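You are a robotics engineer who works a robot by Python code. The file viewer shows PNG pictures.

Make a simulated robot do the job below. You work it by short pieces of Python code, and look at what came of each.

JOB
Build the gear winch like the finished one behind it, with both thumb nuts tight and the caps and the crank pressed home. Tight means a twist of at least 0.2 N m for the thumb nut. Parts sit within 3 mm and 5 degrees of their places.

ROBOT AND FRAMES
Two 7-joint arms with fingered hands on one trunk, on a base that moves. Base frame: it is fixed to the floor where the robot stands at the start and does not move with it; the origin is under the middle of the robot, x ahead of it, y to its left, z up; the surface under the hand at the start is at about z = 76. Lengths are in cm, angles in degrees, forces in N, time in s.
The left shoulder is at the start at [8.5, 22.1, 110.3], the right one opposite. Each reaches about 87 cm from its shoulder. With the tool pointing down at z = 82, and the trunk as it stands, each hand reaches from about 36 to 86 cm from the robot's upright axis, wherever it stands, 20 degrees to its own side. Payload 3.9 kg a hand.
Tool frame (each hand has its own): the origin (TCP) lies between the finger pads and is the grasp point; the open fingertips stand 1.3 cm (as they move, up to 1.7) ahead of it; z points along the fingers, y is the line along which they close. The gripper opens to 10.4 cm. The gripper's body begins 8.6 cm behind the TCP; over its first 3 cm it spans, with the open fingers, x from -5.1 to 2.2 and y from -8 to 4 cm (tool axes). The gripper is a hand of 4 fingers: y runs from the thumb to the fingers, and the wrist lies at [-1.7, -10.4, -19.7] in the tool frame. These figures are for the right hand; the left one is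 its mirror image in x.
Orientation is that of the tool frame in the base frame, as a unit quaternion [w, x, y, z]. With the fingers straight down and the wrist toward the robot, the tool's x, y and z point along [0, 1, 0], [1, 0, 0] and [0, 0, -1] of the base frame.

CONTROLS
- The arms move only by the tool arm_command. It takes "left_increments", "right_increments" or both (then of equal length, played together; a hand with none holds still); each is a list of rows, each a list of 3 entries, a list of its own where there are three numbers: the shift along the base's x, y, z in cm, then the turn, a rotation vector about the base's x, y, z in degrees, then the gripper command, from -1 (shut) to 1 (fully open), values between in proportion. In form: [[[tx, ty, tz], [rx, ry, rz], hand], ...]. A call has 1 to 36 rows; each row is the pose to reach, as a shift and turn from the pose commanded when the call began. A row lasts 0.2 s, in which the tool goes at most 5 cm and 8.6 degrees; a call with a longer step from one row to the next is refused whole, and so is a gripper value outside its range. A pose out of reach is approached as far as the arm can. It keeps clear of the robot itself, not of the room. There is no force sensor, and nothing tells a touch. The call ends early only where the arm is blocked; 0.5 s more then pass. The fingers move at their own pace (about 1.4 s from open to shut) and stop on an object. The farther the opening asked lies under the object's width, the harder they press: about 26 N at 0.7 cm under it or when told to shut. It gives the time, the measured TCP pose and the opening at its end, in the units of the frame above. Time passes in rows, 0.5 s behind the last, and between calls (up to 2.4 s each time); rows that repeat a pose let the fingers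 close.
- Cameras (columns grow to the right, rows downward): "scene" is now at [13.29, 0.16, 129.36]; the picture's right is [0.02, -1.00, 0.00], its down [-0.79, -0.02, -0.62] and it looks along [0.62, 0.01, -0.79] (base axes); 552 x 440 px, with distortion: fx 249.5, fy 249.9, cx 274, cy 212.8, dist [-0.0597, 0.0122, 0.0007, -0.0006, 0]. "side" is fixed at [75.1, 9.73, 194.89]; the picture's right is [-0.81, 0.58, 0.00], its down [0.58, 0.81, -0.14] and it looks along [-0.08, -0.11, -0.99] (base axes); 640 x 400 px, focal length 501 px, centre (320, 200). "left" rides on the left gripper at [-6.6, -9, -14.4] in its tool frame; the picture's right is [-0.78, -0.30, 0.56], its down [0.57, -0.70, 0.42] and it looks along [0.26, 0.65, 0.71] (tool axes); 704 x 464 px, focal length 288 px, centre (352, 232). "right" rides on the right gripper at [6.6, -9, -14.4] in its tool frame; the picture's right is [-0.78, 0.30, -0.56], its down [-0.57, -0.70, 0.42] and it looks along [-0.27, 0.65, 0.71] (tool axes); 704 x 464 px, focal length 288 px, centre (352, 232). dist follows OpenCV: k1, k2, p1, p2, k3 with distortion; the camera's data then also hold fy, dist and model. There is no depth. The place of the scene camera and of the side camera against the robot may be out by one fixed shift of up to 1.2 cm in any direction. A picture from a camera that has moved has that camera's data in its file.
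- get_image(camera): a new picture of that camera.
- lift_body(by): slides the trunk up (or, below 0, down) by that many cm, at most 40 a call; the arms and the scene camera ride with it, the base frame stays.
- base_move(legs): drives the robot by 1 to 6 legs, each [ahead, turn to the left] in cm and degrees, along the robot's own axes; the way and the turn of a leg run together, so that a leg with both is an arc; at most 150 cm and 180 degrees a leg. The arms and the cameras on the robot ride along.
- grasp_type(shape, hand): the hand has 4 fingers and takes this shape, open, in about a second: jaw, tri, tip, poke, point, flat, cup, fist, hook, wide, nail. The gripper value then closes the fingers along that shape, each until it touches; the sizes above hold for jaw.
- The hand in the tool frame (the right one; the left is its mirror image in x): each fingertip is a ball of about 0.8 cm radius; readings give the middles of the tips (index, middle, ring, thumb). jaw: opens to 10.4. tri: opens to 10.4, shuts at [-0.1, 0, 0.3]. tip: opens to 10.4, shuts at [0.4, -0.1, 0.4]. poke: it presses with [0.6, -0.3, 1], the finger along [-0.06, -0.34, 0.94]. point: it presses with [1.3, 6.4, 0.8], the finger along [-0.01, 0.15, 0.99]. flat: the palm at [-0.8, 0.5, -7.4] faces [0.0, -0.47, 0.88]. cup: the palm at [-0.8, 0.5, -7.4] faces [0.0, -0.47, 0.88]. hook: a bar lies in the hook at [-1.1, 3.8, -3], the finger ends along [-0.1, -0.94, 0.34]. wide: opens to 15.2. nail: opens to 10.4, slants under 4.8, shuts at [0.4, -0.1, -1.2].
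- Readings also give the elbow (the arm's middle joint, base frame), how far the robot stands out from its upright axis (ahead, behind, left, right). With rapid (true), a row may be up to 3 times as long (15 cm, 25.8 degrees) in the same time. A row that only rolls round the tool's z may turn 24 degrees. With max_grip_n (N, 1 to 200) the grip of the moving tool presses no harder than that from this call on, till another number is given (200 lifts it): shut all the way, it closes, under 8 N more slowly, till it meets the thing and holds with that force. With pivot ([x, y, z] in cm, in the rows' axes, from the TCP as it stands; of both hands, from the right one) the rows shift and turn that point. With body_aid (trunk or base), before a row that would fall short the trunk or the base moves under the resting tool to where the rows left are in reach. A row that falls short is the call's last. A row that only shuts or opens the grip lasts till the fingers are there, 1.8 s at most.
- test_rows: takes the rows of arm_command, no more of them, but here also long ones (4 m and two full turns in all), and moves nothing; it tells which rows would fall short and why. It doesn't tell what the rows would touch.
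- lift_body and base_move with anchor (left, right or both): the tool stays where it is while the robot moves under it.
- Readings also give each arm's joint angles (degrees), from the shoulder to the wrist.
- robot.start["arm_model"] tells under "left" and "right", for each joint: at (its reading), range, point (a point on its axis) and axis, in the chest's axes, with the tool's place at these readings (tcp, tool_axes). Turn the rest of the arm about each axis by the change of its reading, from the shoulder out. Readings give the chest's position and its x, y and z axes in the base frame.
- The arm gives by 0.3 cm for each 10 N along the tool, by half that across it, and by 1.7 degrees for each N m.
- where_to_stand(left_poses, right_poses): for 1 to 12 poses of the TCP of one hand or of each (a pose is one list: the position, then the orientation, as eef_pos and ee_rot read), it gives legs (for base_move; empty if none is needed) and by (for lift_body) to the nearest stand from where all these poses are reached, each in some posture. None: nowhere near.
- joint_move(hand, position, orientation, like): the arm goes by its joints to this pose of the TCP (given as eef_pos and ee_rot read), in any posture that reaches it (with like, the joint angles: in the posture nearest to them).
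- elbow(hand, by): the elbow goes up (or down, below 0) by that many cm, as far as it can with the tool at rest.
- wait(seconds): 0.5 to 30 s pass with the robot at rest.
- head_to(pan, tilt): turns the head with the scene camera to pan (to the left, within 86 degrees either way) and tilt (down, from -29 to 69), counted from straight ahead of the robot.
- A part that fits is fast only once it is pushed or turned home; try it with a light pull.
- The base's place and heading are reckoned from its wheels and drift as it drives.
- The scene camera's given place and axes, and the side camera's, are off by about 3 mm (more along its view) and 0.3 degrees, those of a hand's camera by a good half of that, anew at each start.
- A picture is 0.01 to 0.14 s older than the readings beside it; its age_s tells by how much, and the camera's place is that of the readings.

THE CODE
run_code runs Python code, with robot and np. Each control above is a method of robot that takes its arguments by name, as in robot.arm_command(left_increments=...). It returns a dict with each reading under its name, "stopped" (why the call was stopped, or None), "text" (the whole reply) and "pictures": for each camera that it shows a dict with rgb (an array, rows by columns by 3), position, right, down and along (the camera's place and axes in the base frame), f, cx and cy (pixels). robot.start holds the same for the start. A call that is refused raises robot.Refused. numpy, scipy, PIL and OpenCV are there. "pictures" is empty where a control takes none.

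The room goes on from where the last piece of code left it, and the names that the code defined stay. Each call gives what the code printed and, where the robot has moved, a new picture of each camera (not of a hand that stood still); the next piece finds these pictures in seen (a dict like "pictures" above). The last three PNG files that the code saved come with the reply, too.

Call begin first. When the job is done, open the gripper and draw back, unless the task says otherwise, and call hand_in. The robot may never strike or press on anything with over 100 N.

Request:
begin()

```text
The code runs in /workdir/runs/start0.
clock: 0.0
left_eef_pos: [55.06, 25.86, 108.72]
left_ee_rot: [-0.001, 0.707, 0.707, 0.0]
left_opening: 10.36
left_shape: jaw
left_fingertips: [[-1.16, 5.89, 0.36], [1.16, 5.98, 0.45], [3.5, 5.97, 0.02], [-0.06, -6.03, 0.15]]
left_joint angles: [45.7, 48.2, -4.1, 120.7, 51.2, -115.1, 38.7]
left_elbow: [28.63, 40.4, 100.27]
right_eef_pos: [57.36, -24.83, 103.64]
right_ee_rot: [0.0, 0.707, 0.707, 0.0]
right_opening: 10.38
right_shape: jaw
right_fingertips: [[1.17, 5.93, 0.34], [-0.97, 5.99, 0.35], [-3.47, 5.86, -0.03], [0.08, -5.96, 0.08]]
right_joint angles: [59.0, 81.4, -33.7, 101.8, -103.2, 79.5, -146.2]
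right_elbow: [21.92, -47.52, 113.04]
trunk travel left (down, up): [-55.0, 39.0]
robot x, y, heading: [0.25, 0.05, 0.2]
stands out: [65.1, 23.5, 48.6, 54.7]
chest position: [0.01, 0.03, 109.58]
chest axes: [[1.0, 0.0, -0.0002], [0.0, 1.0, 0.0], [0.0002, 0.0, 1.0]]
head pan, tilt: [1.1, 51.8]
at 0 s; pictures: scene, right, left, side
```

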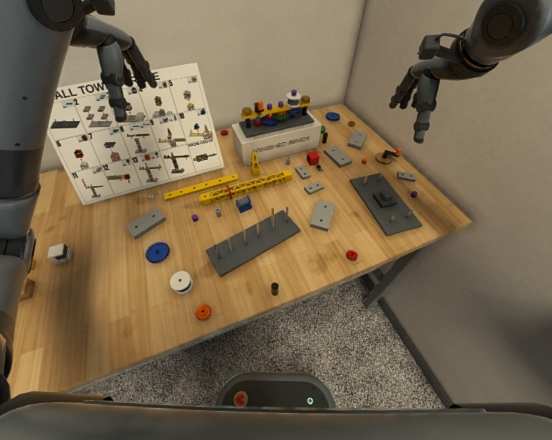

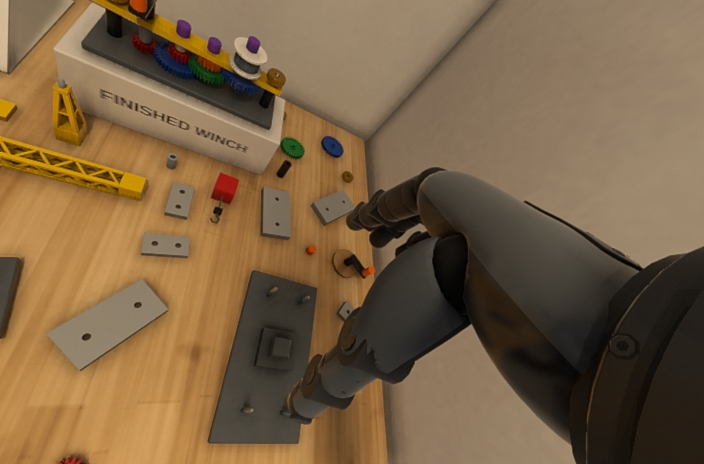

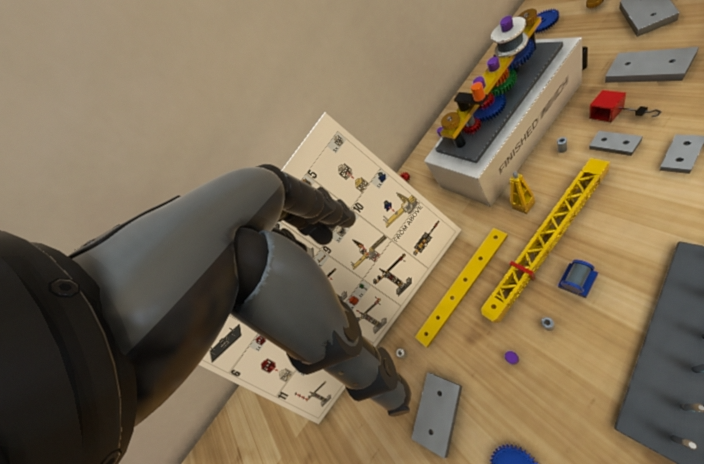

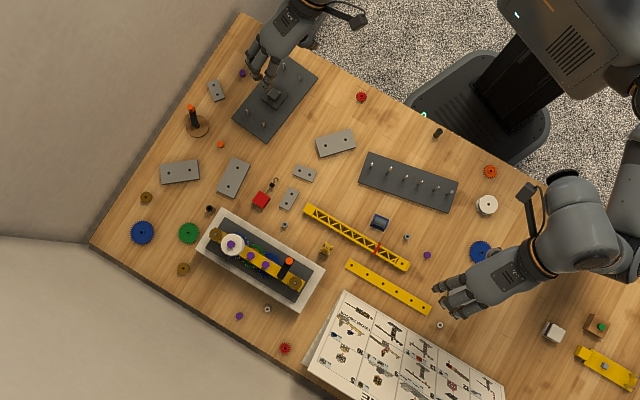

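```python
import cv2, os
from PIL import Image
print(robot.start.keys())
P=robot.start['pictures']
for k,v in P.items():
    print(k,{a:(b if a!='rgb' else b.shape) for a,b in v.items()})
def crop(img,x0,y0,x1,y1,s,name):
    c=img[y0:y1,x0:x1]
    c=cv2.resize(c,None,fx=s,fy=s,interpolation=cv2.INTER_CUBIC)
    Image.fromarray(c).save(name)
crop(P['side']['rgb'],80,0,400,380,3,'a.png')
crop(P['side']['rgb'],320,70,640,400,3,'b.png')
crop(P['right']['rgb'],30,0,400,300,3,'c.png')
print(robot.start['arm_model'])
```

```text
dict_keys(['stopped', 'text', 'clock', 'left_eef_pos', 'left_ee_rot', 'left_opening', 'left_shape', 'left_fingertips', 'left_joint angles', 'left_elbow', 'right_eef_pos', 'right_ee_rot', 'right_opening', 'right_shape', 'right_fingertips', 'right_joint angles', 'right_elbow', 'trunk travel left (down, up)', 'robot x, y, heading', 'stands out', 'chest position', 'chest axes', 'head pan, tilt', 'pictures', 'arm_model'])
scene {'position': array([ 13.29,   0.16, 129.36]), 'right': array([ 0.0195, -0.9998,  0.    ]), 'down': array([-0.7861, -0.0153, -0.6179]), 'along': array([ 0.6178,  0.0121, -0.7863]), 'f': 249.5, 'cx': 274.0, 'cy': 212.8, 'fy': 249.9, 'dist': array([-0.0597,  0.0122,  0.0007, -0.0006,  0.    ]), 'model': 'radial', 'age_s': 0.043, 'rgb': (440, 552, 3)}
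right {'position': array([ 48.46, -18.22, 118.03]), 'right': array([ 0.2966, -0.7756,  0.5572]), 'down': array([-0.7015, -0.5728, -0.4239]), 'along': array([ 0.648 , -0.2651, -0.714 ]), 'f': 288.5, 'cx': 352.0, 'cy': 232.0, 'age_s': 0.041, 'rgb': (464, 704, 3)}
left {'position': array([ 46.23,  19.33, 123.15]), 'right': array([-0.2957, -0.775 , -0.5585]), 'down': array([-0.7005,  0.5734, -0.4249]), 'along': array([ 0.6495,  0.2655, -0.7125]), 'f': 288.5, 'cx': 352.0, 'cy': 232.0, 'age_s': 0.026, 'rgb': (464, 704, 3)}
side {'position': array([ 75.1 ,   9.73, 194.89]), 'right': array([-0.8141,  0.5808,  0.    ]), 'down': array([ 0.5751,  0.8062, -0.139 ]), 'along': array([-0.0807, -0.1132, -0.9903]), 'f': 501.3, 'cx': 320.0, 'cy': 200.0, 'age_s': 0.114, 'rgb': (400, 640, 3)}
{'left': {'at': [45.69, 48.16, -4.09, 120.66, 51.18, -115.11, 38.7], 'range': [[-66.0, 170.0], [-23.0, 147.0], [-147.0, 147.0], [2.0, 144.0], [-164.0, 164.0], [-115.0, 115.0], [-172.0, 172.0]], 'point': [[6.98, 15.36, 0.01], [8.45, 22.12, 0.6], [13.77, 27.92, -3.04], [28.35, 40.68, -9.64], [34.39, 35.82, -1.41], [44.62, 27.51, 18.62], [47.93, 27.5, 14.23]], 'axis': [[0.0001, -0.9553, -0.2955], [0.6984, -0.2114, 0.6837], [-0.6136, -0.6687, 0.42], [0.3177, -0.696, -0.644], [-0.3089, 0.5661, -0.7642], [-0.4994, -0.7804, -0.3763], [-0.6018, 0.0, 0.7987]], 'slides': [False, False, False, False, False, False, False], 'tcp': [55.06, 25.82, -1.04], 'tool_axes': [[0.0, 1.0, 0.0], [1.0, 0.0, 0.0], [0.0, 0.0, -1.0]]}, 'right': {'at': [59.02, 81.37, -33.69, 101.8, -103.25, 79.51, -146.19], 'range': [[-66.0, 170.0], [-23.0, 147.0], [-147.0, 147.0], [2.0, 144.0], [-164.0, 164.0], [-115.0, 115.0], [-172.0, 172.0]], 'point': [[6.98, -15.35, 0.01], [8.74, -22.01, 0.96], [11.98, -30.04, 1.41], [22.09, -47.7, 3.55], [32.01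, -44.21, 7.7], [46.93, -26.41, 13.66], [50.24, -26.42, 9.27]], 'axis': [[-0.0001, -0.9553, 0.2955], [-0.5146, -0.2534, -0.8191], [0.3733, -0.9262, 0.0519], [-0.3567, -0.0916, 0.9297], [0.762, 0.5473, 0.3463], [-0.4444, 0.8308, -0.3351], [0.602, -0.0001, -0.7985]], 'slides': [False, False, False, False, False, False, False], 'tcp': [57.38, -24.74, -5.99], 'tool_axes': [[-0.0001, 1.0, -0.0002], [1.0, 0.0001, 0.0002], [0.0002, -0.0002, -1.0]]}}
at 0 s; pictures: a.png, b.png, c.png
```

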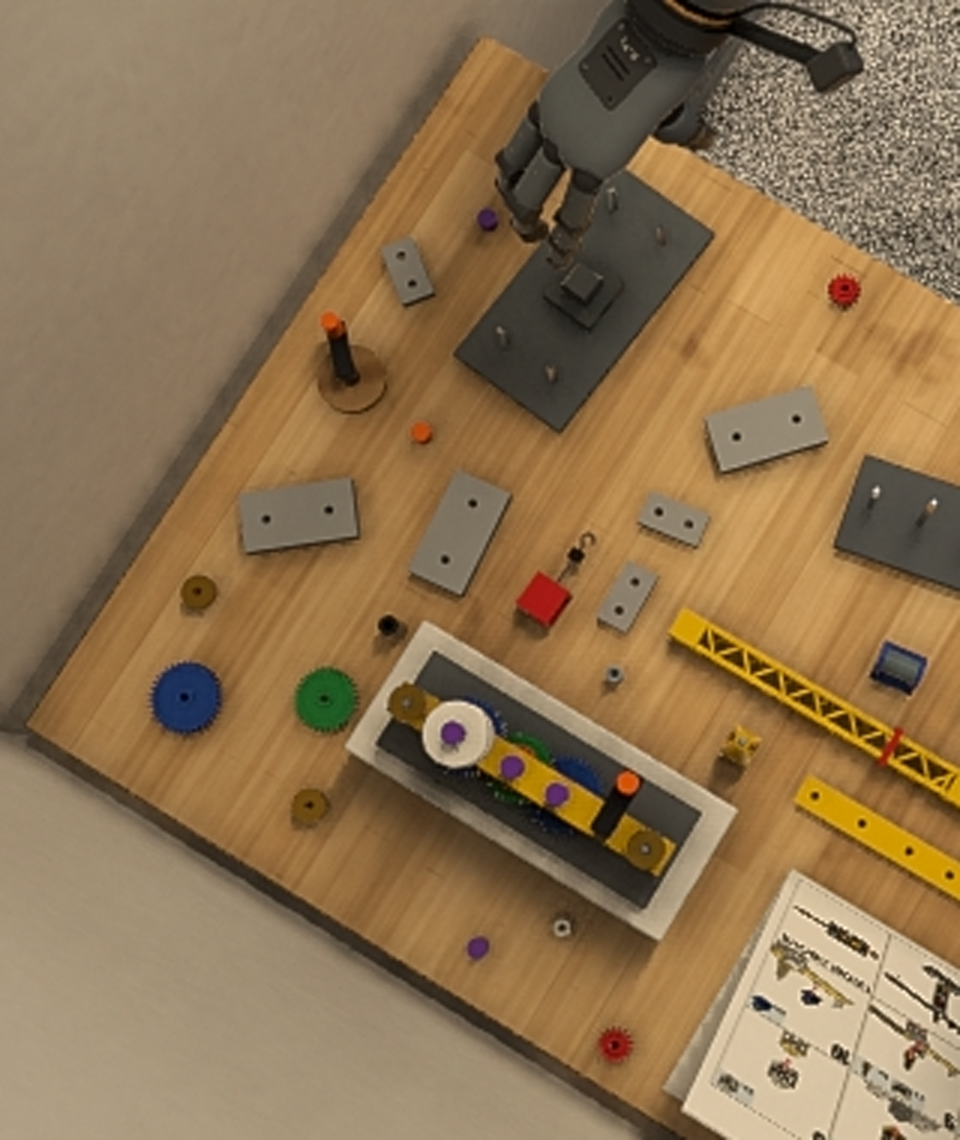

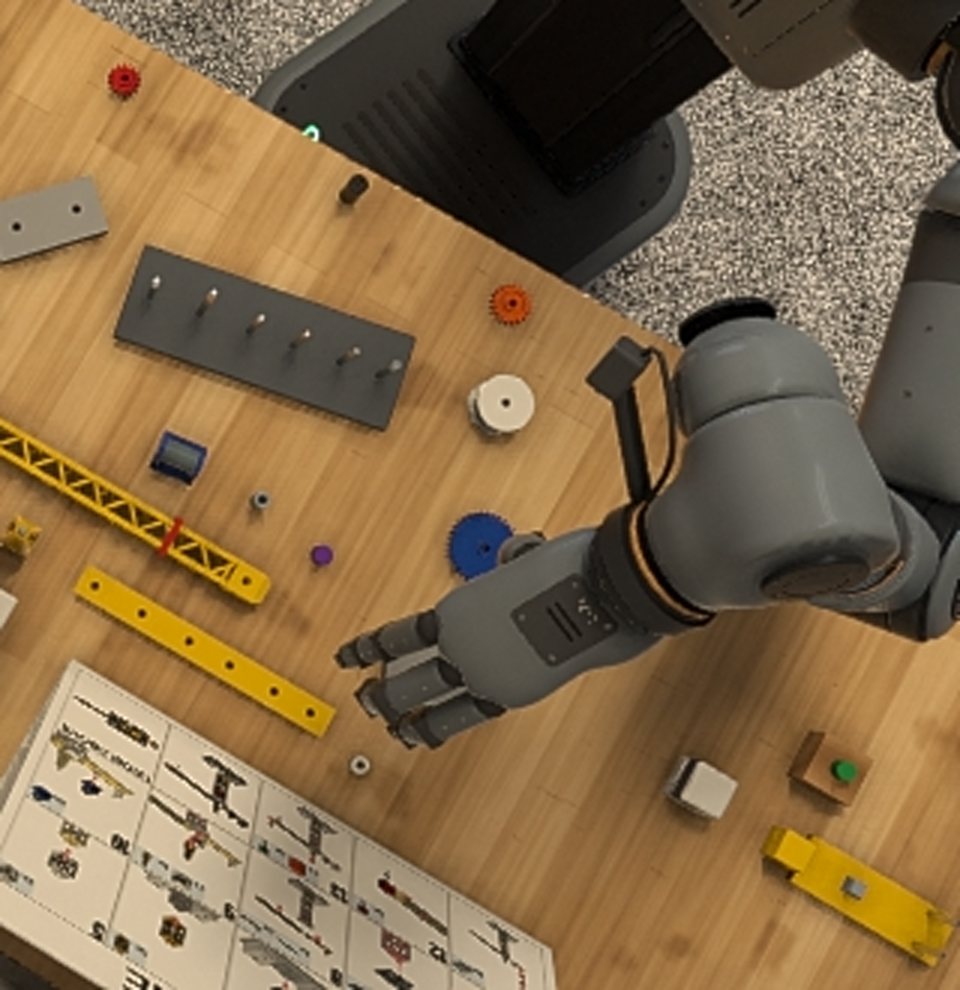

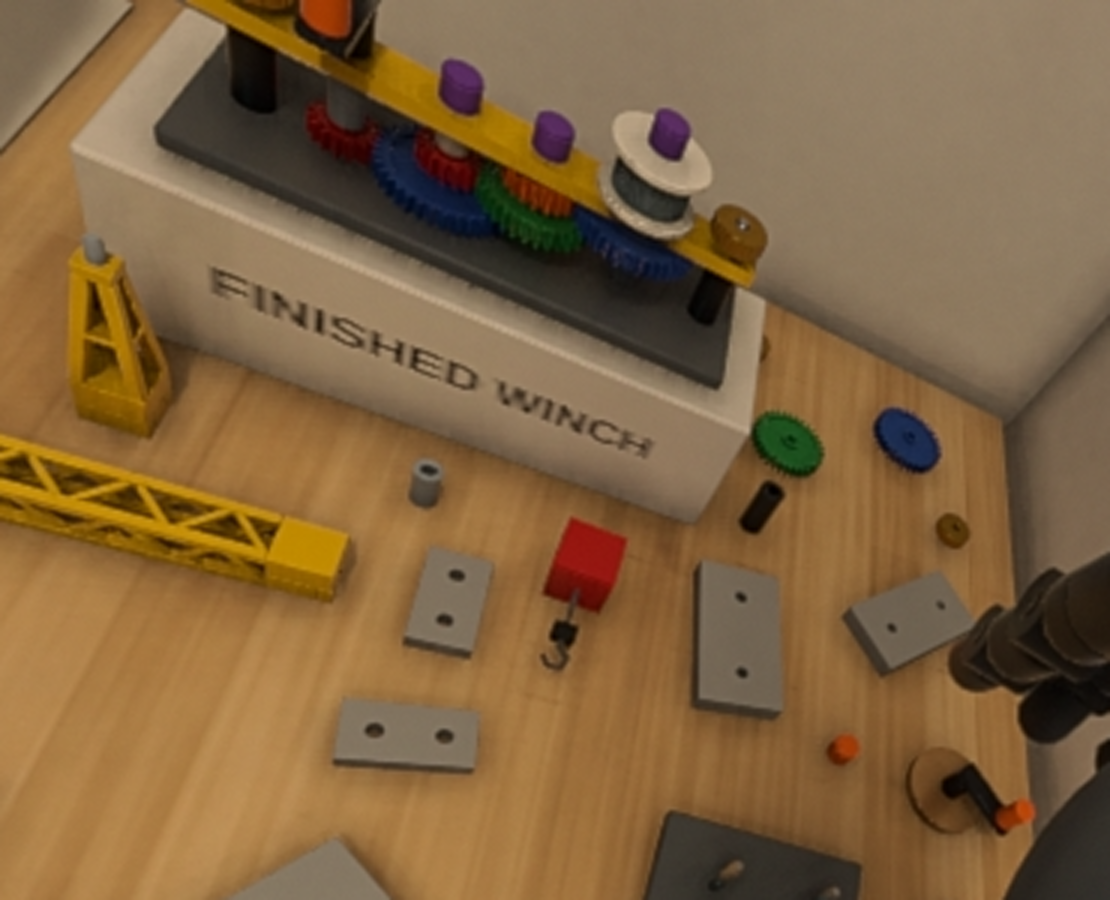

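```python
import time
from scipy.spatial.transform import Rotation as Rot
def ray(c,u,v):
    if 'dist' in c and c['dist'] is not None:
        K=np.array([[c['f'],0,c['cx']],[0,c.get('fy',c['f']),c['cy']],[0,0,1.]])
        p=cv2.undistortPoints(np.array([[[u,v]]],float),K,np.array(c['dist'],float))[0,0]
    else:
        p=[(u-c['cx'])/c['f'],(v-c['cy'])/c['f']]
    d=np.array(c['right'])*p[0]+np.array(c['down'])*p[1]+np.array(c['along'])
    return np.array(c['position'],float),d/np.linalg.norm(d)
def onz(c,u,v,z):
    o,d=ray(c,u,v); return o+d*(z-o[2])/d[2]
def proj(c,p):
    p=np.atleast_2d(np.array(p,float))-np.array(c['position'])
    x=p@np.array(c['right']);y=p@np.array(c['down']);z=p@np.array(c['along'])
    x=x/z;y=y/z
    if 'dist' in c and c['dist'] is not None:
        k1,k2,p1,p2,k3=c['dist'];r2=x*x+y*y;f=1+k1*r2+k2*r2**2+k3*r2**3
        x,y=x*f+2*p1*x*y+p2*(r2+2*x*x),y*f+p1*(r2+2*y*y)+2*p2*x*y
    return np.stack([x*c['f']+c['cx'],y*c.get('fy',c['f'])+c['cy']],1).squeeze()
def tri(obs):
    A=np.zeros((3,3));b=np.zeros(3)
    for c,u,v in obs:
        o,d=ray(c,u,v);M=np.eye(3)-np.outer(d,d);A+=M;b+=M@o
    p=np.linalg.solve(A,b)
    return p,[np.round(proj(c,p)-[u,v],1) for c,u,v in obs]
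S=P['side']
np.set_printoptions(precision=2,suppress=True,linewidth=160)
pts={'red1':(361,97),'blackpost1':(438,134),'orange gear':(490,171),'drum':(488,204),'blue1':(480,252),'grey1':(407,237),'purple1':(427,255),'white1':(440,325),'bar_a':(351,265),'bar_b':(423,308),
'purple2':(242,73),'crank stand':(197,126),'orange cap':(220,144),'nut1':(146,197),'blue2':(142,232),'green':(189,233),'blackpost2':(210,209),'nut2':(183,269),'purple3':(239,316),'white2':(267,309),'red2':(285,348),'grey2':(284,225),
'base c1':(369,152),'base c2':(458,182),'base c3':(449,213),'base c4':(358,182),'T1':(241,12),'T2':(89,242),'T3':(516,168)}
for k,(u,v) in pts.items(): print(k,onz(S,u,v,76.5))
```

```text
red1 [ 42.42 -18.75  76.5 ]
blackpost1 [32.71 -0.33 76.5 ]
orange gear [28.09 14.2  76.5 ]
drum [33.43 20.22 76.5 ]
blue1 [42.   28.09 76.5 ]
grey1 [53.86 15.3  76.5 ]
purple1 [52.57 21.41 76.5 ]
white1 [59.83 35.93 76.5 ]
bar_a [68.47 12.93 76.5 ]
bar_b [60.7 30.6 76.5]
purple2 [ 62.74 -40.82  76.5 ]
crank stand [ 79.27 -36.01  76.5 ]
orange cap [ 77.22 -29.03  76.5 ]
nut1 [ 98.84 -28.51  76.5 ]
blue2 [104.14 -22.02  76.5 ]
green [ 95.23 -15.37  76.5 ]
blackpost2 [ 88.01 -17.24  76.5 ]
nut2 [101.01  -9.15  76.5 ]
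purple3 [96.4   7.36 76.5 ]
white2 [90.23  9.81 76.5 ]
red2 [91.85 19.4  76.5 ]
grey2 [75.86 -3.89 76.5 ]
base c1 [49.01 -6.46 76.5 ]
base c2 [35.99 11.86 76.5 ]
base c3 [42.31 16.54 76.5 ]
base c4 [55.51 -2.06 76.5 ]
T1 [ 53.89 -54.26  76.5 ]
T2 [115.58 -27.29  76.5 ]
T3 [22.54 17.26 76.5 ]
at 0 s; pictures: none, as the robot has not moved
```

```python
Rr=P['right'];Ll=P['left'];Sc=P['scene']
print('nutR',tri([(Rr,277.7,75),(S,215.7,234.3)]))
print('cap drum',tri([(Rr,253.7,40),(S,230.7,244.7),(Ll,506,21)]))
print('box FL',tri([(Rr,54.3,50),(S,325.7,270.7),(Ll,488,178)]))
print('crank knob',tri([(Rr,370,270),(S,190.3,107)]))
print('tower top',tri([(Rr,61.5,82),(S,327,249)]))
print('red cube',tri([(Rr,225.5,185),(S,261,200)]))
print('hole',tri([(Rr,182,192),(S,286.3,203.3)]))
print('sheet corner TR',tri([(Sc,197,63),(Ll,325,112)]))
print('sheet corner BR',tri([(Sc,224,166),(Ll,461,231),(S,344,290)]))
crop(P['scene']['rgb'],150,60,480,330,3,'a.png')
crop(P['left']['rgb'],380,0,704,260,3,'b.png')
```

```text
nutR (array([88.12, -8.32, 92.11]), [array([2.5, 0.9]), array([1.4, 0.9])])
cap drum (array([86.74, -4.11, 94.72]), [array([2.1, 0.3]), array([1.3, 2.8]), array([ 3.8, -1.7])])
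box FL (array([73.88, 10.58, 84.89]), [array([2.4, 2. ]), array([ 1.1, -0.4]), array([-1.6, -0.7])])
crank knob (array([ 77.92, -38.71,  80.44]), [array([2.7, 1.4]), array([1.1, 2. ])])
tower top (array([70.98,  7.03, 85.06]), [array([3.5, 0.5]), array([1.2, 0.1])])
red cube (array([ 76.66, -11.16,  78.73]), [array([3.2, 0.5]), array([1.7, 0.9])])
hole (array([72.24, -7.34, 77.47]), [array([3.2, 0.2]), array([1.6, 0.6])])
sheet corner TR (array([ 90.71,  23.97, 100.82]), [array([ 0.2, -0.4]), array([0.2, 0.9])])
sheet corner BR (array([73.31, 17.23, 76.62]), [array([-0.1, -0.1]), array([ 3.7, -1.3]), array([1. , 2.4])])
at 0 s; pictures: a.png, b.png
```

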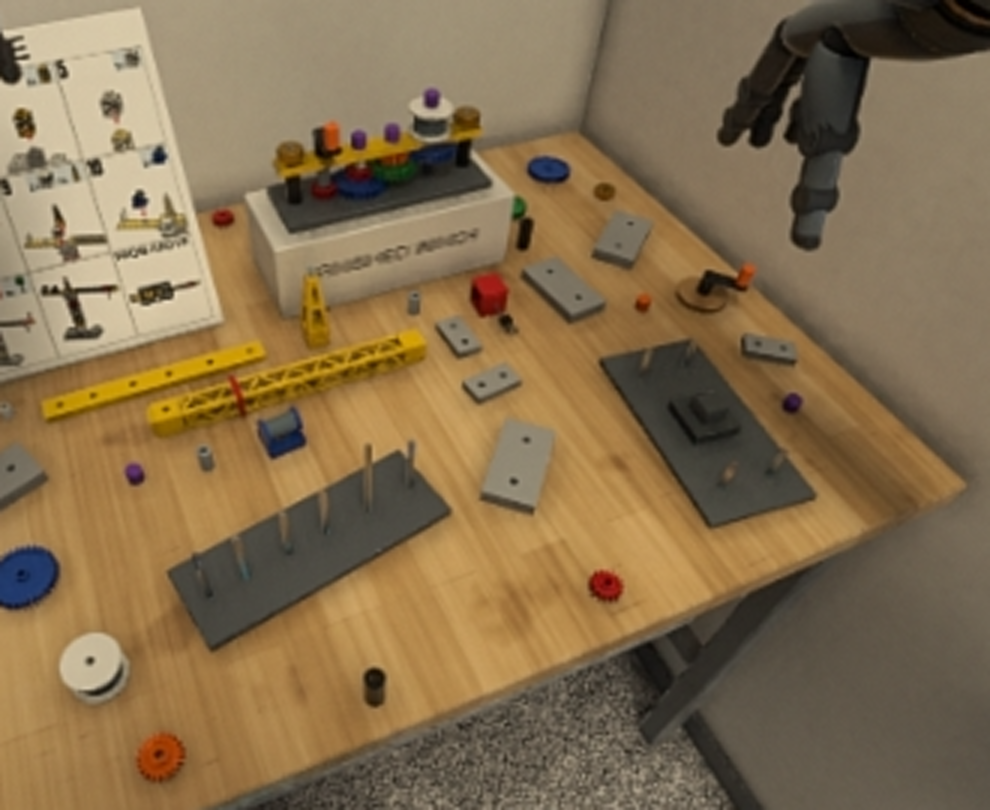

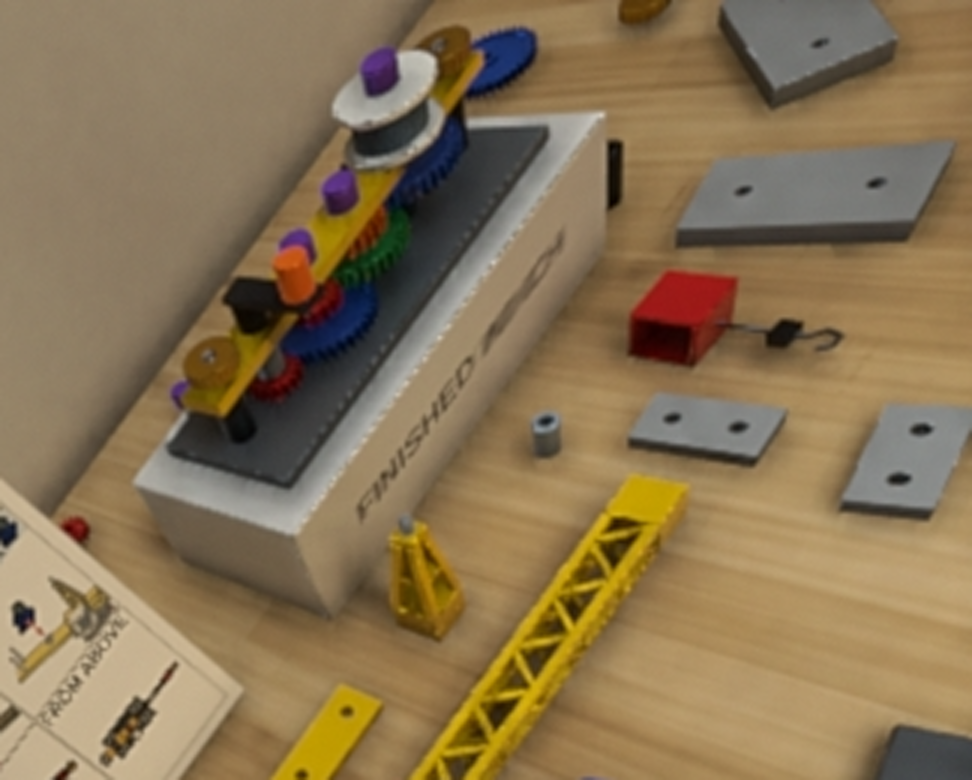

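```python
ST={'r':robot.start}
GR={'left':1.0,'right':1.0}
def q2R(q): return Rot.from_quat([q[1],q[2],q[3],q[0]])
def R2q(R):
    q=R.as_quat(); return [float(q[3]),float(q[0]),float(q[1]),float(q[2])]
def meas(h,r=None):
    r=r or ST['r']; return np.array(r[h+'_eef_pos'],float),q2R(r[h+'_ee_rot'])
CMD={h:meas(h) for h in ('left','right')}
def sync(r=None):
    if r is not None: ST['r']=r
    for h in CMD: CMD[h]=meas(h)
def show(h=None):
    r=ST['r']
    for k in ([h] if h else ['left','right']):
        p,R=meas(k)
        print(k,'pos',p,'dev',p-CMD[k][0],'drot',np.degrees((R*CMD[k][1].inv()).as_rotvec()),'open',r[k+'_opening'],'elbow',r[k+'_elbow'],'j',r[k+'_joint angles'])
    if r.get('stopped'): print('STOPPED',r['stopped'])
r=robot.base_move(legs=[[0,23.7]]); sync(r); print(r['text'])
```

```text
clock: 2.2
left_eef_pos: [40.41, 45.65, 108.66]
left_ee_rot: [0.001, 0.549, 0.836, 0.0]
left_opening: 10.36
left_shape: jaw
left_fingertips: [[-1.16, 5.89, 0.36], [1.16, 5.98, 0.45], [3.5, 5.97, 0.02], [-0.06, -6.03, 0.15]]
left_joint angles: [45.7, 48.2, -4.1, 120.6, 51.2, -115.1, 38.7]
left_elbow: [9.83, 48.82, 100.08]
right_eef_pos: [62.48, 0.0, 103.56]
right_ee_rot: [0.001, 0.549, 0.836, 0.0]
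right_opening: 10.38
right_shape: jaw
right_fingertips: [[1.17, 5.93, 0.34], [-0.97, 5.99, 0.35], [-3.55, 5.96, 0.02], [0.08, -5.96, 0.08]]
right_joint angles: [59.0, 81.4, -33.7, 101.8, -103.2, 79.5, -146.2]
right_elbow: [39.36, -35.23, 113.39]
trunk travel left (down, up): [-55.0, 39.0]
robot x, y, heading: [-0.24, -0.32, 23.4]
stands out: [65.1, 24.3, 48.6, 54.7]
chest position: [0.02, 0.01, 109.58]
chest axes: [[0.9176, 0.3974, -0.0001], [-0.3974, 0.9176, 0.0003], [0.0002, -0.0002, 1.0]]
head pan, tilt: [1.1, 51.8]
at 2 s; pictures: scene, right, left, side
```

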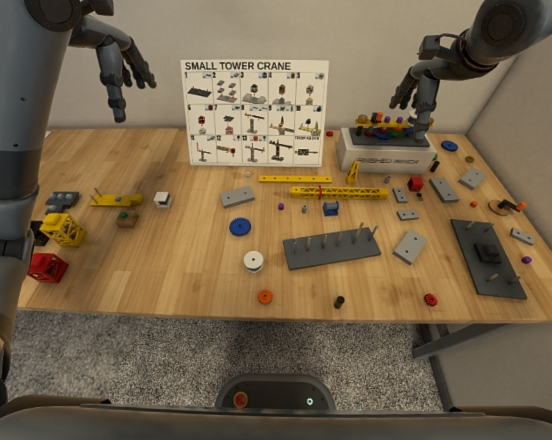

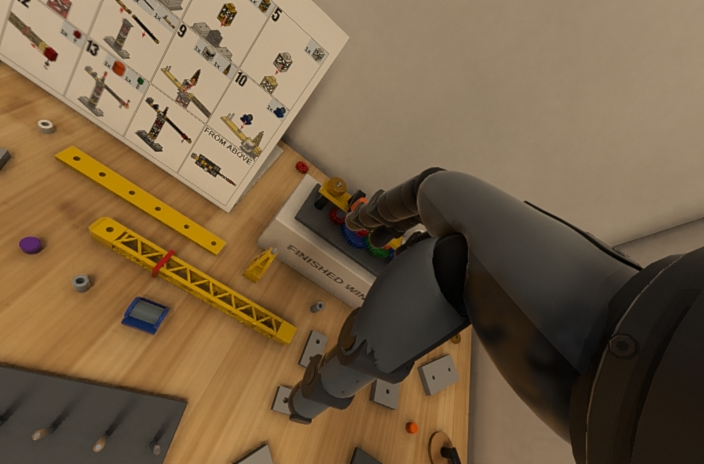

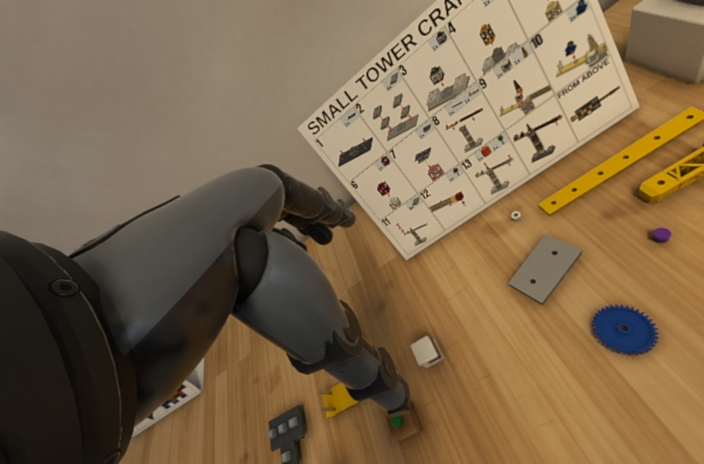

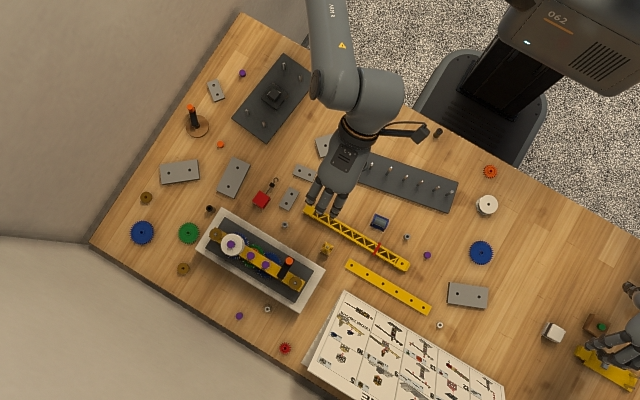

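```python
TT=Rot.from_euler('z',23.7,degrees=True); TI=TT.inv()
def meas(h,r=None):
    r=r or ST['r']; return TI.apply(np.array(r[h+'_eef_pos'],float)),TI*q2R(r[h+'_ee_rot'])
sync()
def tcam(c):
    d=dict(c)
    for k in ('position','right','down','along'): d[k]=TI.apply(np.array(c[k],float))
    return d
IM={}
def grab(cam,name=None):
    r=robot.get_image(camera=cam); c=tcam(r['pictures'][cam])
    if cam in('left','right') and cam+'_eef_pos' in r: c['tool']=meas(cam,r)
    c['read']={k:v for k,v in r.items() if k not in('pictures','text')}
    if name: IM[name]=c
    return c
R0=Rot.from_matrix(np.array([[0,1,0],[1,0,0],[0,0,-1.]]).T)
def Rd(yaw=0,pitch=0,roll=0):
    # tool down; pitch>0 tips the fingers forward (away from wrist)
    return Rot.from_euler('z',yaw,degrees=True)*Rot.from_euler('y',-pitch,degrees=True)*Rot.from_euler('x',roll,degrees=True)*R0
def mkrows(h,wps,step=3.0,rstep=6.0,n=None):
    p0,Rc=CMD[h]; p,R=p0,Rc; rows=[]; g=GR[h]
    for wp in wps:
        p1=np.array(wp[0],float) if wp[0] is not None else p
        R1=wp[1] if len(wp)>1 and wp[1] is not None else R
        if len(wp)>2 and wp[2] is not None: g=wp[2]
        rv=(R1*R.inv()).as_rotvec()
        k=n or max(1,int(np.ceil(max(np.linalg.norm(p1-p)/step,np.degrees(np.linalg.norm(rv))/rstep)-1e-6)))
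        for i in range(1,k+1):
            rows.append((p+(p1-p)*i/k,Rot.from_rotvec(rv*i/k)*R,g))
        p,R=p1,R1
    return rows
def toinc(h,rows):
    p0,Rc=CMD[h]
    return [[[float(x) for x in TT.apply(p-p0)],[float(x) for x in TT.apply(np.degrees((R*Rc.inv()).as_rotvec()))],float(g)] for p,R,g in rows]
def play(h,rows,**kw):
    r=None
    while rows:
        ch,rows=rows[:36],rows[36:]
        r=robot.arm_command(**{h+'_increments':toinc(h,ch)},**kw); ST['r']=r
        GR[h]=ch[-1][2]
        if r.get('stopped'):
            print('STOPPED',r['stopped']); CMD[h]=meas(h); return r
        CMD[h]=(ch[-1][0],ch[-1][1])
    return r
def go(h,p=None,R=None,g=None,step=3.0,rstep=6.0,**kw):
    return play(h,mkrows(h,[(p,R,g)],step,rstep),**kw)
def test(h,p,R):
    r=robot.test_rows(**{h+'_increments':toinc(h,[(np.array(p,float),R,GR[h])])}); return r['text']
# camera in tool
CT={'right':(np.array([6.6,-9,-14.4]),),'left':(np.array([-6.6,-9,-14.4]),)}
for h in('left','right'):
    c=grab(h); p,R=meas(h)
    CT[h]=(R.inv().apply(c['position']-p),np.stack([R.inv().apply(c[k]) for k in('right','down','along')]))
    print(h,CT[h])
print(c['read'].keys())
def vcam(h,p,R):
    return dict(position=np.array(p)+R.apply(CT[h][0]),right=R.apply(CT[h][1][0]),down=R.apply(CT[h][1][1]),along=R.apply(CT[h][1][2]),f=288.5,cx=352,cy=232)
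W=TI.apply([83,1,89.]); print(W)
for pos,R in [([64,-42,96],Rd(-15,30)),([66,-40,97],Rd(-20,40)),([66,-42,95],Rd(-10,35,-20))]:
    c=vcam('right',pos,R); print(c['position'],proj(c,[W+[0,12,0],W,W+[0,-12,0]]),np.linalg.norm(W-c['position']),'wrist',pos+R.apply([-1.7,-10.4,-19.7])); print(test('right',pos,R))
show()
```

```text
left (array([ -6.59,  -8.94, -14.45]), array([[-0.78, -0.3 ,  0.56],
       [ 0.57, -0.7 ,  0.42],
       [ 0.27,  0.65,  0.71]]))
right (array([  6.66,  -8.99, -14.54]), array([[-0.78,  0.3 , -0.56],
       [-0.57, -0.7 ,  0.43],
       [-0.26,  0.65,  0.71]]))
dict_keys(['stopped', 'taken'])
[ 76.4  -32.45  89.  ]
[ 51.18 -31.67 104.1 ] [[  6.06 120.62]
 [187.54 207.65]
 [300.64 261.89]] 29.406793989172016 wrist [ 45.35 -38.76 107.86]
every row is in reach
right fingertips at the last pose, as now bent (base frame): [[80.5, -10.6, 98.8], [81.0, -12.9, 98.8], [81.2, -15.3, 99.2], [70.4, -13.4, 93.1]]
[ 53.02 -28.19 102.36] [[-51.52 170.25]
 [171.97 255.81]
 [292.56 301.98]] 27.262546802545305 wrist [ 46.03 -34.54 105.41]
every row is in reach
right fingertips at the last pose, as now bent (base frame): [[81.2, -8.5, 100.7], [81.4, -10.8, 100.7], [81.3, -13.2, 101.0], [72.0, -10.3, 93.2]]
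[ 54.26 -28.53  99.17] [[-72.47 -28.08]
 [169.03 168.83]
 [279.6  258.99]] 24.675875040245977 wrist [ 47.72 -33.56 104.68]
every row is in reach
right fingertips at the last pose, as now bent (base frame): [[82.2, -9.6, 98.0], [82.4, -11.8, 98.6], [82.2, -14.0, 99.6], [72.6, -13.0, 91.7]]
left pos [ 55.35  25.56 108.66] dev [0. 0. 0.] drot [0. 0. 0.] open 10.36 elbow [9.83, 48.82, 100.08] j [45.7, 48.2, -4.1, 120.6, 51.2, -115.1, 38.7]
right pos [ 57.21 -25.11 103.56] dev [0. 0. 0.] drot [0. 0. 0.] open 10.38 elbow [39.36, -35.23, 113.39] j [59.0, 81.4, -33.7, 101.8, -103.2, 79.5, -146.2]
at 2 s; pictures: scene, side
```

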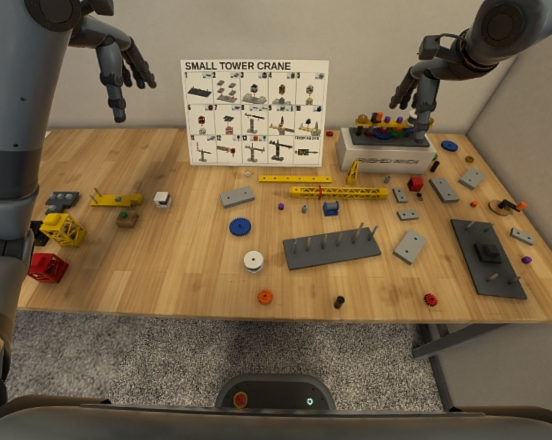

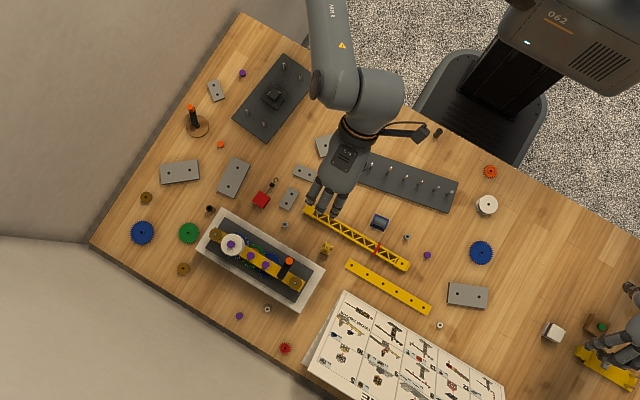

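```python
r=go('right',[64,-41,96],Rd(-8,45)); show('right'); print(r['pictures'].keys())
c=grab('right','fw1'); crop(c['rgb'],0,80,400,400,3,'a.png')
```

```text
right pos [ 63.99 -41.03  96.03] dev [-0.01 -0.03  0.03] drot [0.33 0.09 0.17] open 10.36 elbow [29.92, -42.52, 107.09] j [2.7, 84.5, -1.9, 109.9, -163.8, 30.3, -109.4]
dict_keys([])
at 4 s; pictures: scene, right, side, a.png
```

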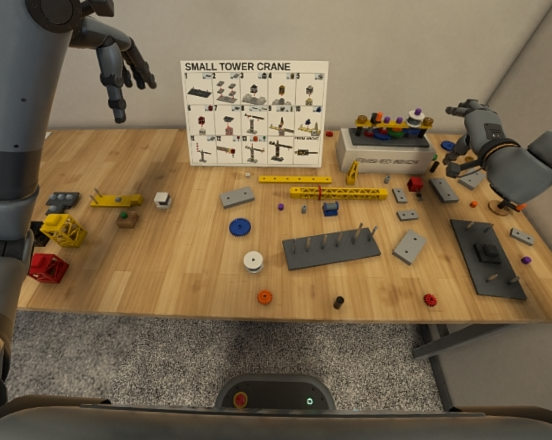

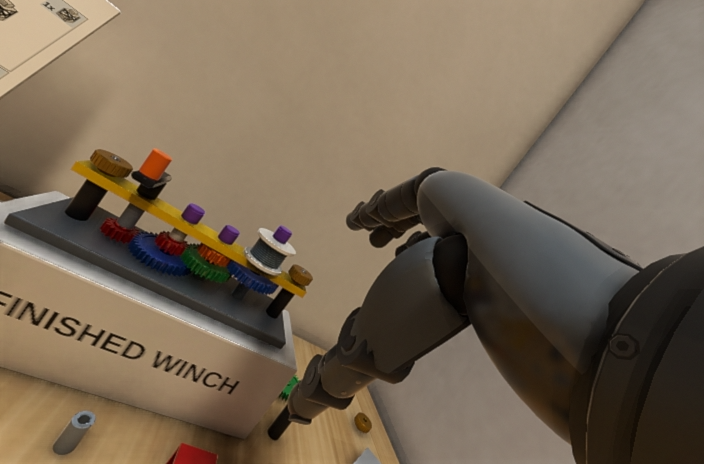

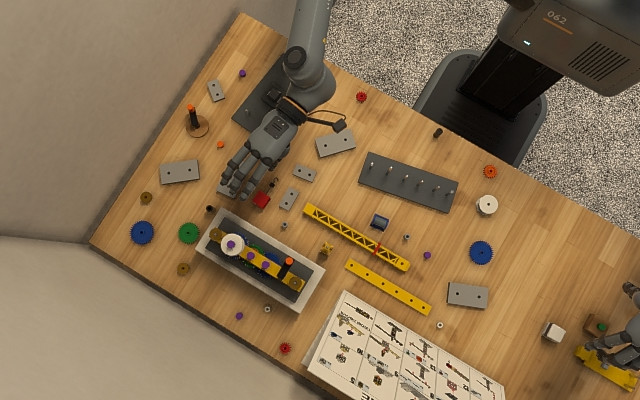

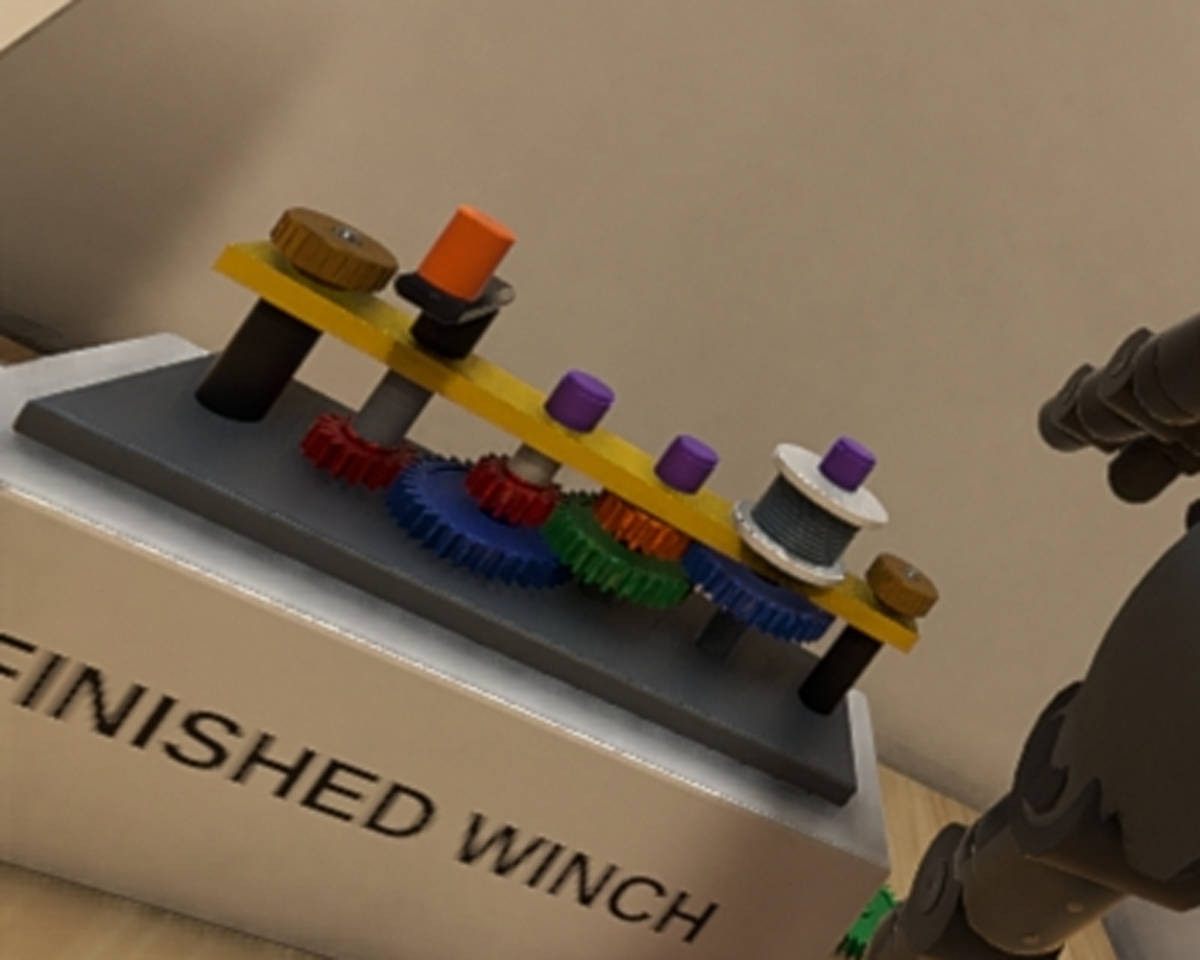

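```python
def zoomcam(c,target,width_cm,W=1000,H=700,up=(0,0,1)):
    o=np.array(c['position']);d=np.array(target,float)-o;D=np.linalg.norm(d);d/=D
    rt=np.cross(d,up);rt/=np.linalg.norm(rt);dn=np.cross(d,rt);f=W*D/width_cm
    v=dict(position=o,right=rt,down=dn,along=d,f=f,cx=W/2,cy=H/2)
    uu,vv=np.meshgrid(np.arange(W),np.arange(H))
    pts=o+d+((uu.ravel()-W/2)/f)[:,None]*rt+((vv.ravel()-H/2)/f)[:,None]*dn
    m=proj(c,pts).reshape(H,W,2).astype(np.float32)
    v['rgb']=cv2.remap(c['rgb'],m[...,0],m[...,1],cv2.INTER_CUBIC)
    return v
def save(img,name,gamma=1.0):
    if gamma!=1: img=(255*(img/255.)**gamma).astype(np.uint8)
    Image.fromarray(img).save(name)
for pos,R in [([66,-43,94],Rot.from_euler('x',-40,degrees=True)*Rd(0,55)),([66,-43,95],Rot.from_euler('x',-35,degrees=True)*Rd(5,65)),([66,-43,94],Rot.from_euler('x',-25,degrees=True)*Rd(-5,65))]:
    c=vcam('right',pos,R); print(c['position'],proj(c,[W+[0,12,0],W,W+[0,-12,0]]),np.linalg.norm(W-c['position']),'wrist',pos+R.apply([-1.7,-10.4,-19.7]),'thumb',pos+R.apply([0,-6,0])); print(test('right',pos,R))
```

```text
[ 48.93 -37.28  90.47] [[192.68  22.02]
 [234.09 166.34]
 [270.9  294.6 ]] 27.93049338993278 wrist [ 43.9  -42.52  97.22] thumb [ 62.56 -46.16  90.23]
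every row is in reach
right fingertips at the last pose, as now bent (base frame): [[79.5, -7.7, 97.0], [80.3, -9.2, 98.5], [80.7, -10.9, 100.2], [75.9, -17.0, 90.4]]
[ 48.51 -39.93  90.4 ] [[162.4   79.86]
 [210.94 203.04]
 [260.12 327.86]] 28.916785158968306 wrist [ 43.98 -46.61  96.18] thumb [ 63.47 -46.3   90.67]
every row is in reach
right fingertips at the last pose, as now bent (base frame): [[78.5, -7.9, 98.6], [79.5, -9.4, 100.0], [80.2, -11.2, 101.5], [76.8, -16.8, 90.8]]
[ 49.67 -36.5   88.76] [[ 89.54  52.88]
 [183.63 199.75]
 [260.88 320.33]] 27.042202664291207 wrist [ 43.69 -43.24  92.9 ] thumb [ 63.47 -45.1   88.98]
every row is in reach
right fingertips at the last pose, as now bent (base frame): [[79.1, -8.8, 98.5], [79.9, -10.7, 99.5], [80.2, -12.8, 100.7], [76.4, -15.7, 89.1]]
at 4 s; pictures: scene, side
```

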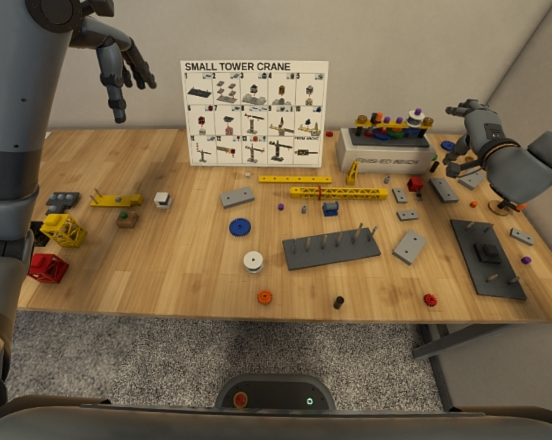

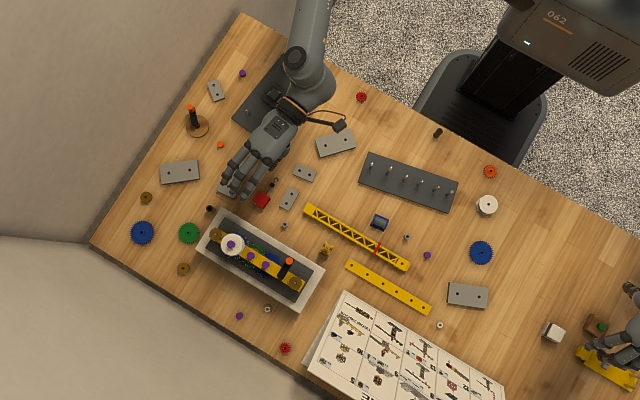

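```python
R=Rot.from_euler('x',-38,degrees=True)*Rd(-6,55)
r=go('right',[66.5,-42,91.5],R,step=2,rstep=4); show('right')
c=grab('right','fw2'); print(c['position']); z=zoomcam(c,W,24,1400,700); save(z['rgb'],'a.png',0.75)
```

```text
right pos [ 65.8  -41.73  92.75] dev [-0.7   0.27  1.25] drot [10.06  2.54 -0.92] open 10.36 elbow [27.13, -37.26, 92.01] j [0.3, 51.4, 8.8, 103.7, -165.1, 16.9, -171.5]
[ 49.66 -33.79  90.3 ]
at 6 s; pictures: scene, right, side, a.png
```

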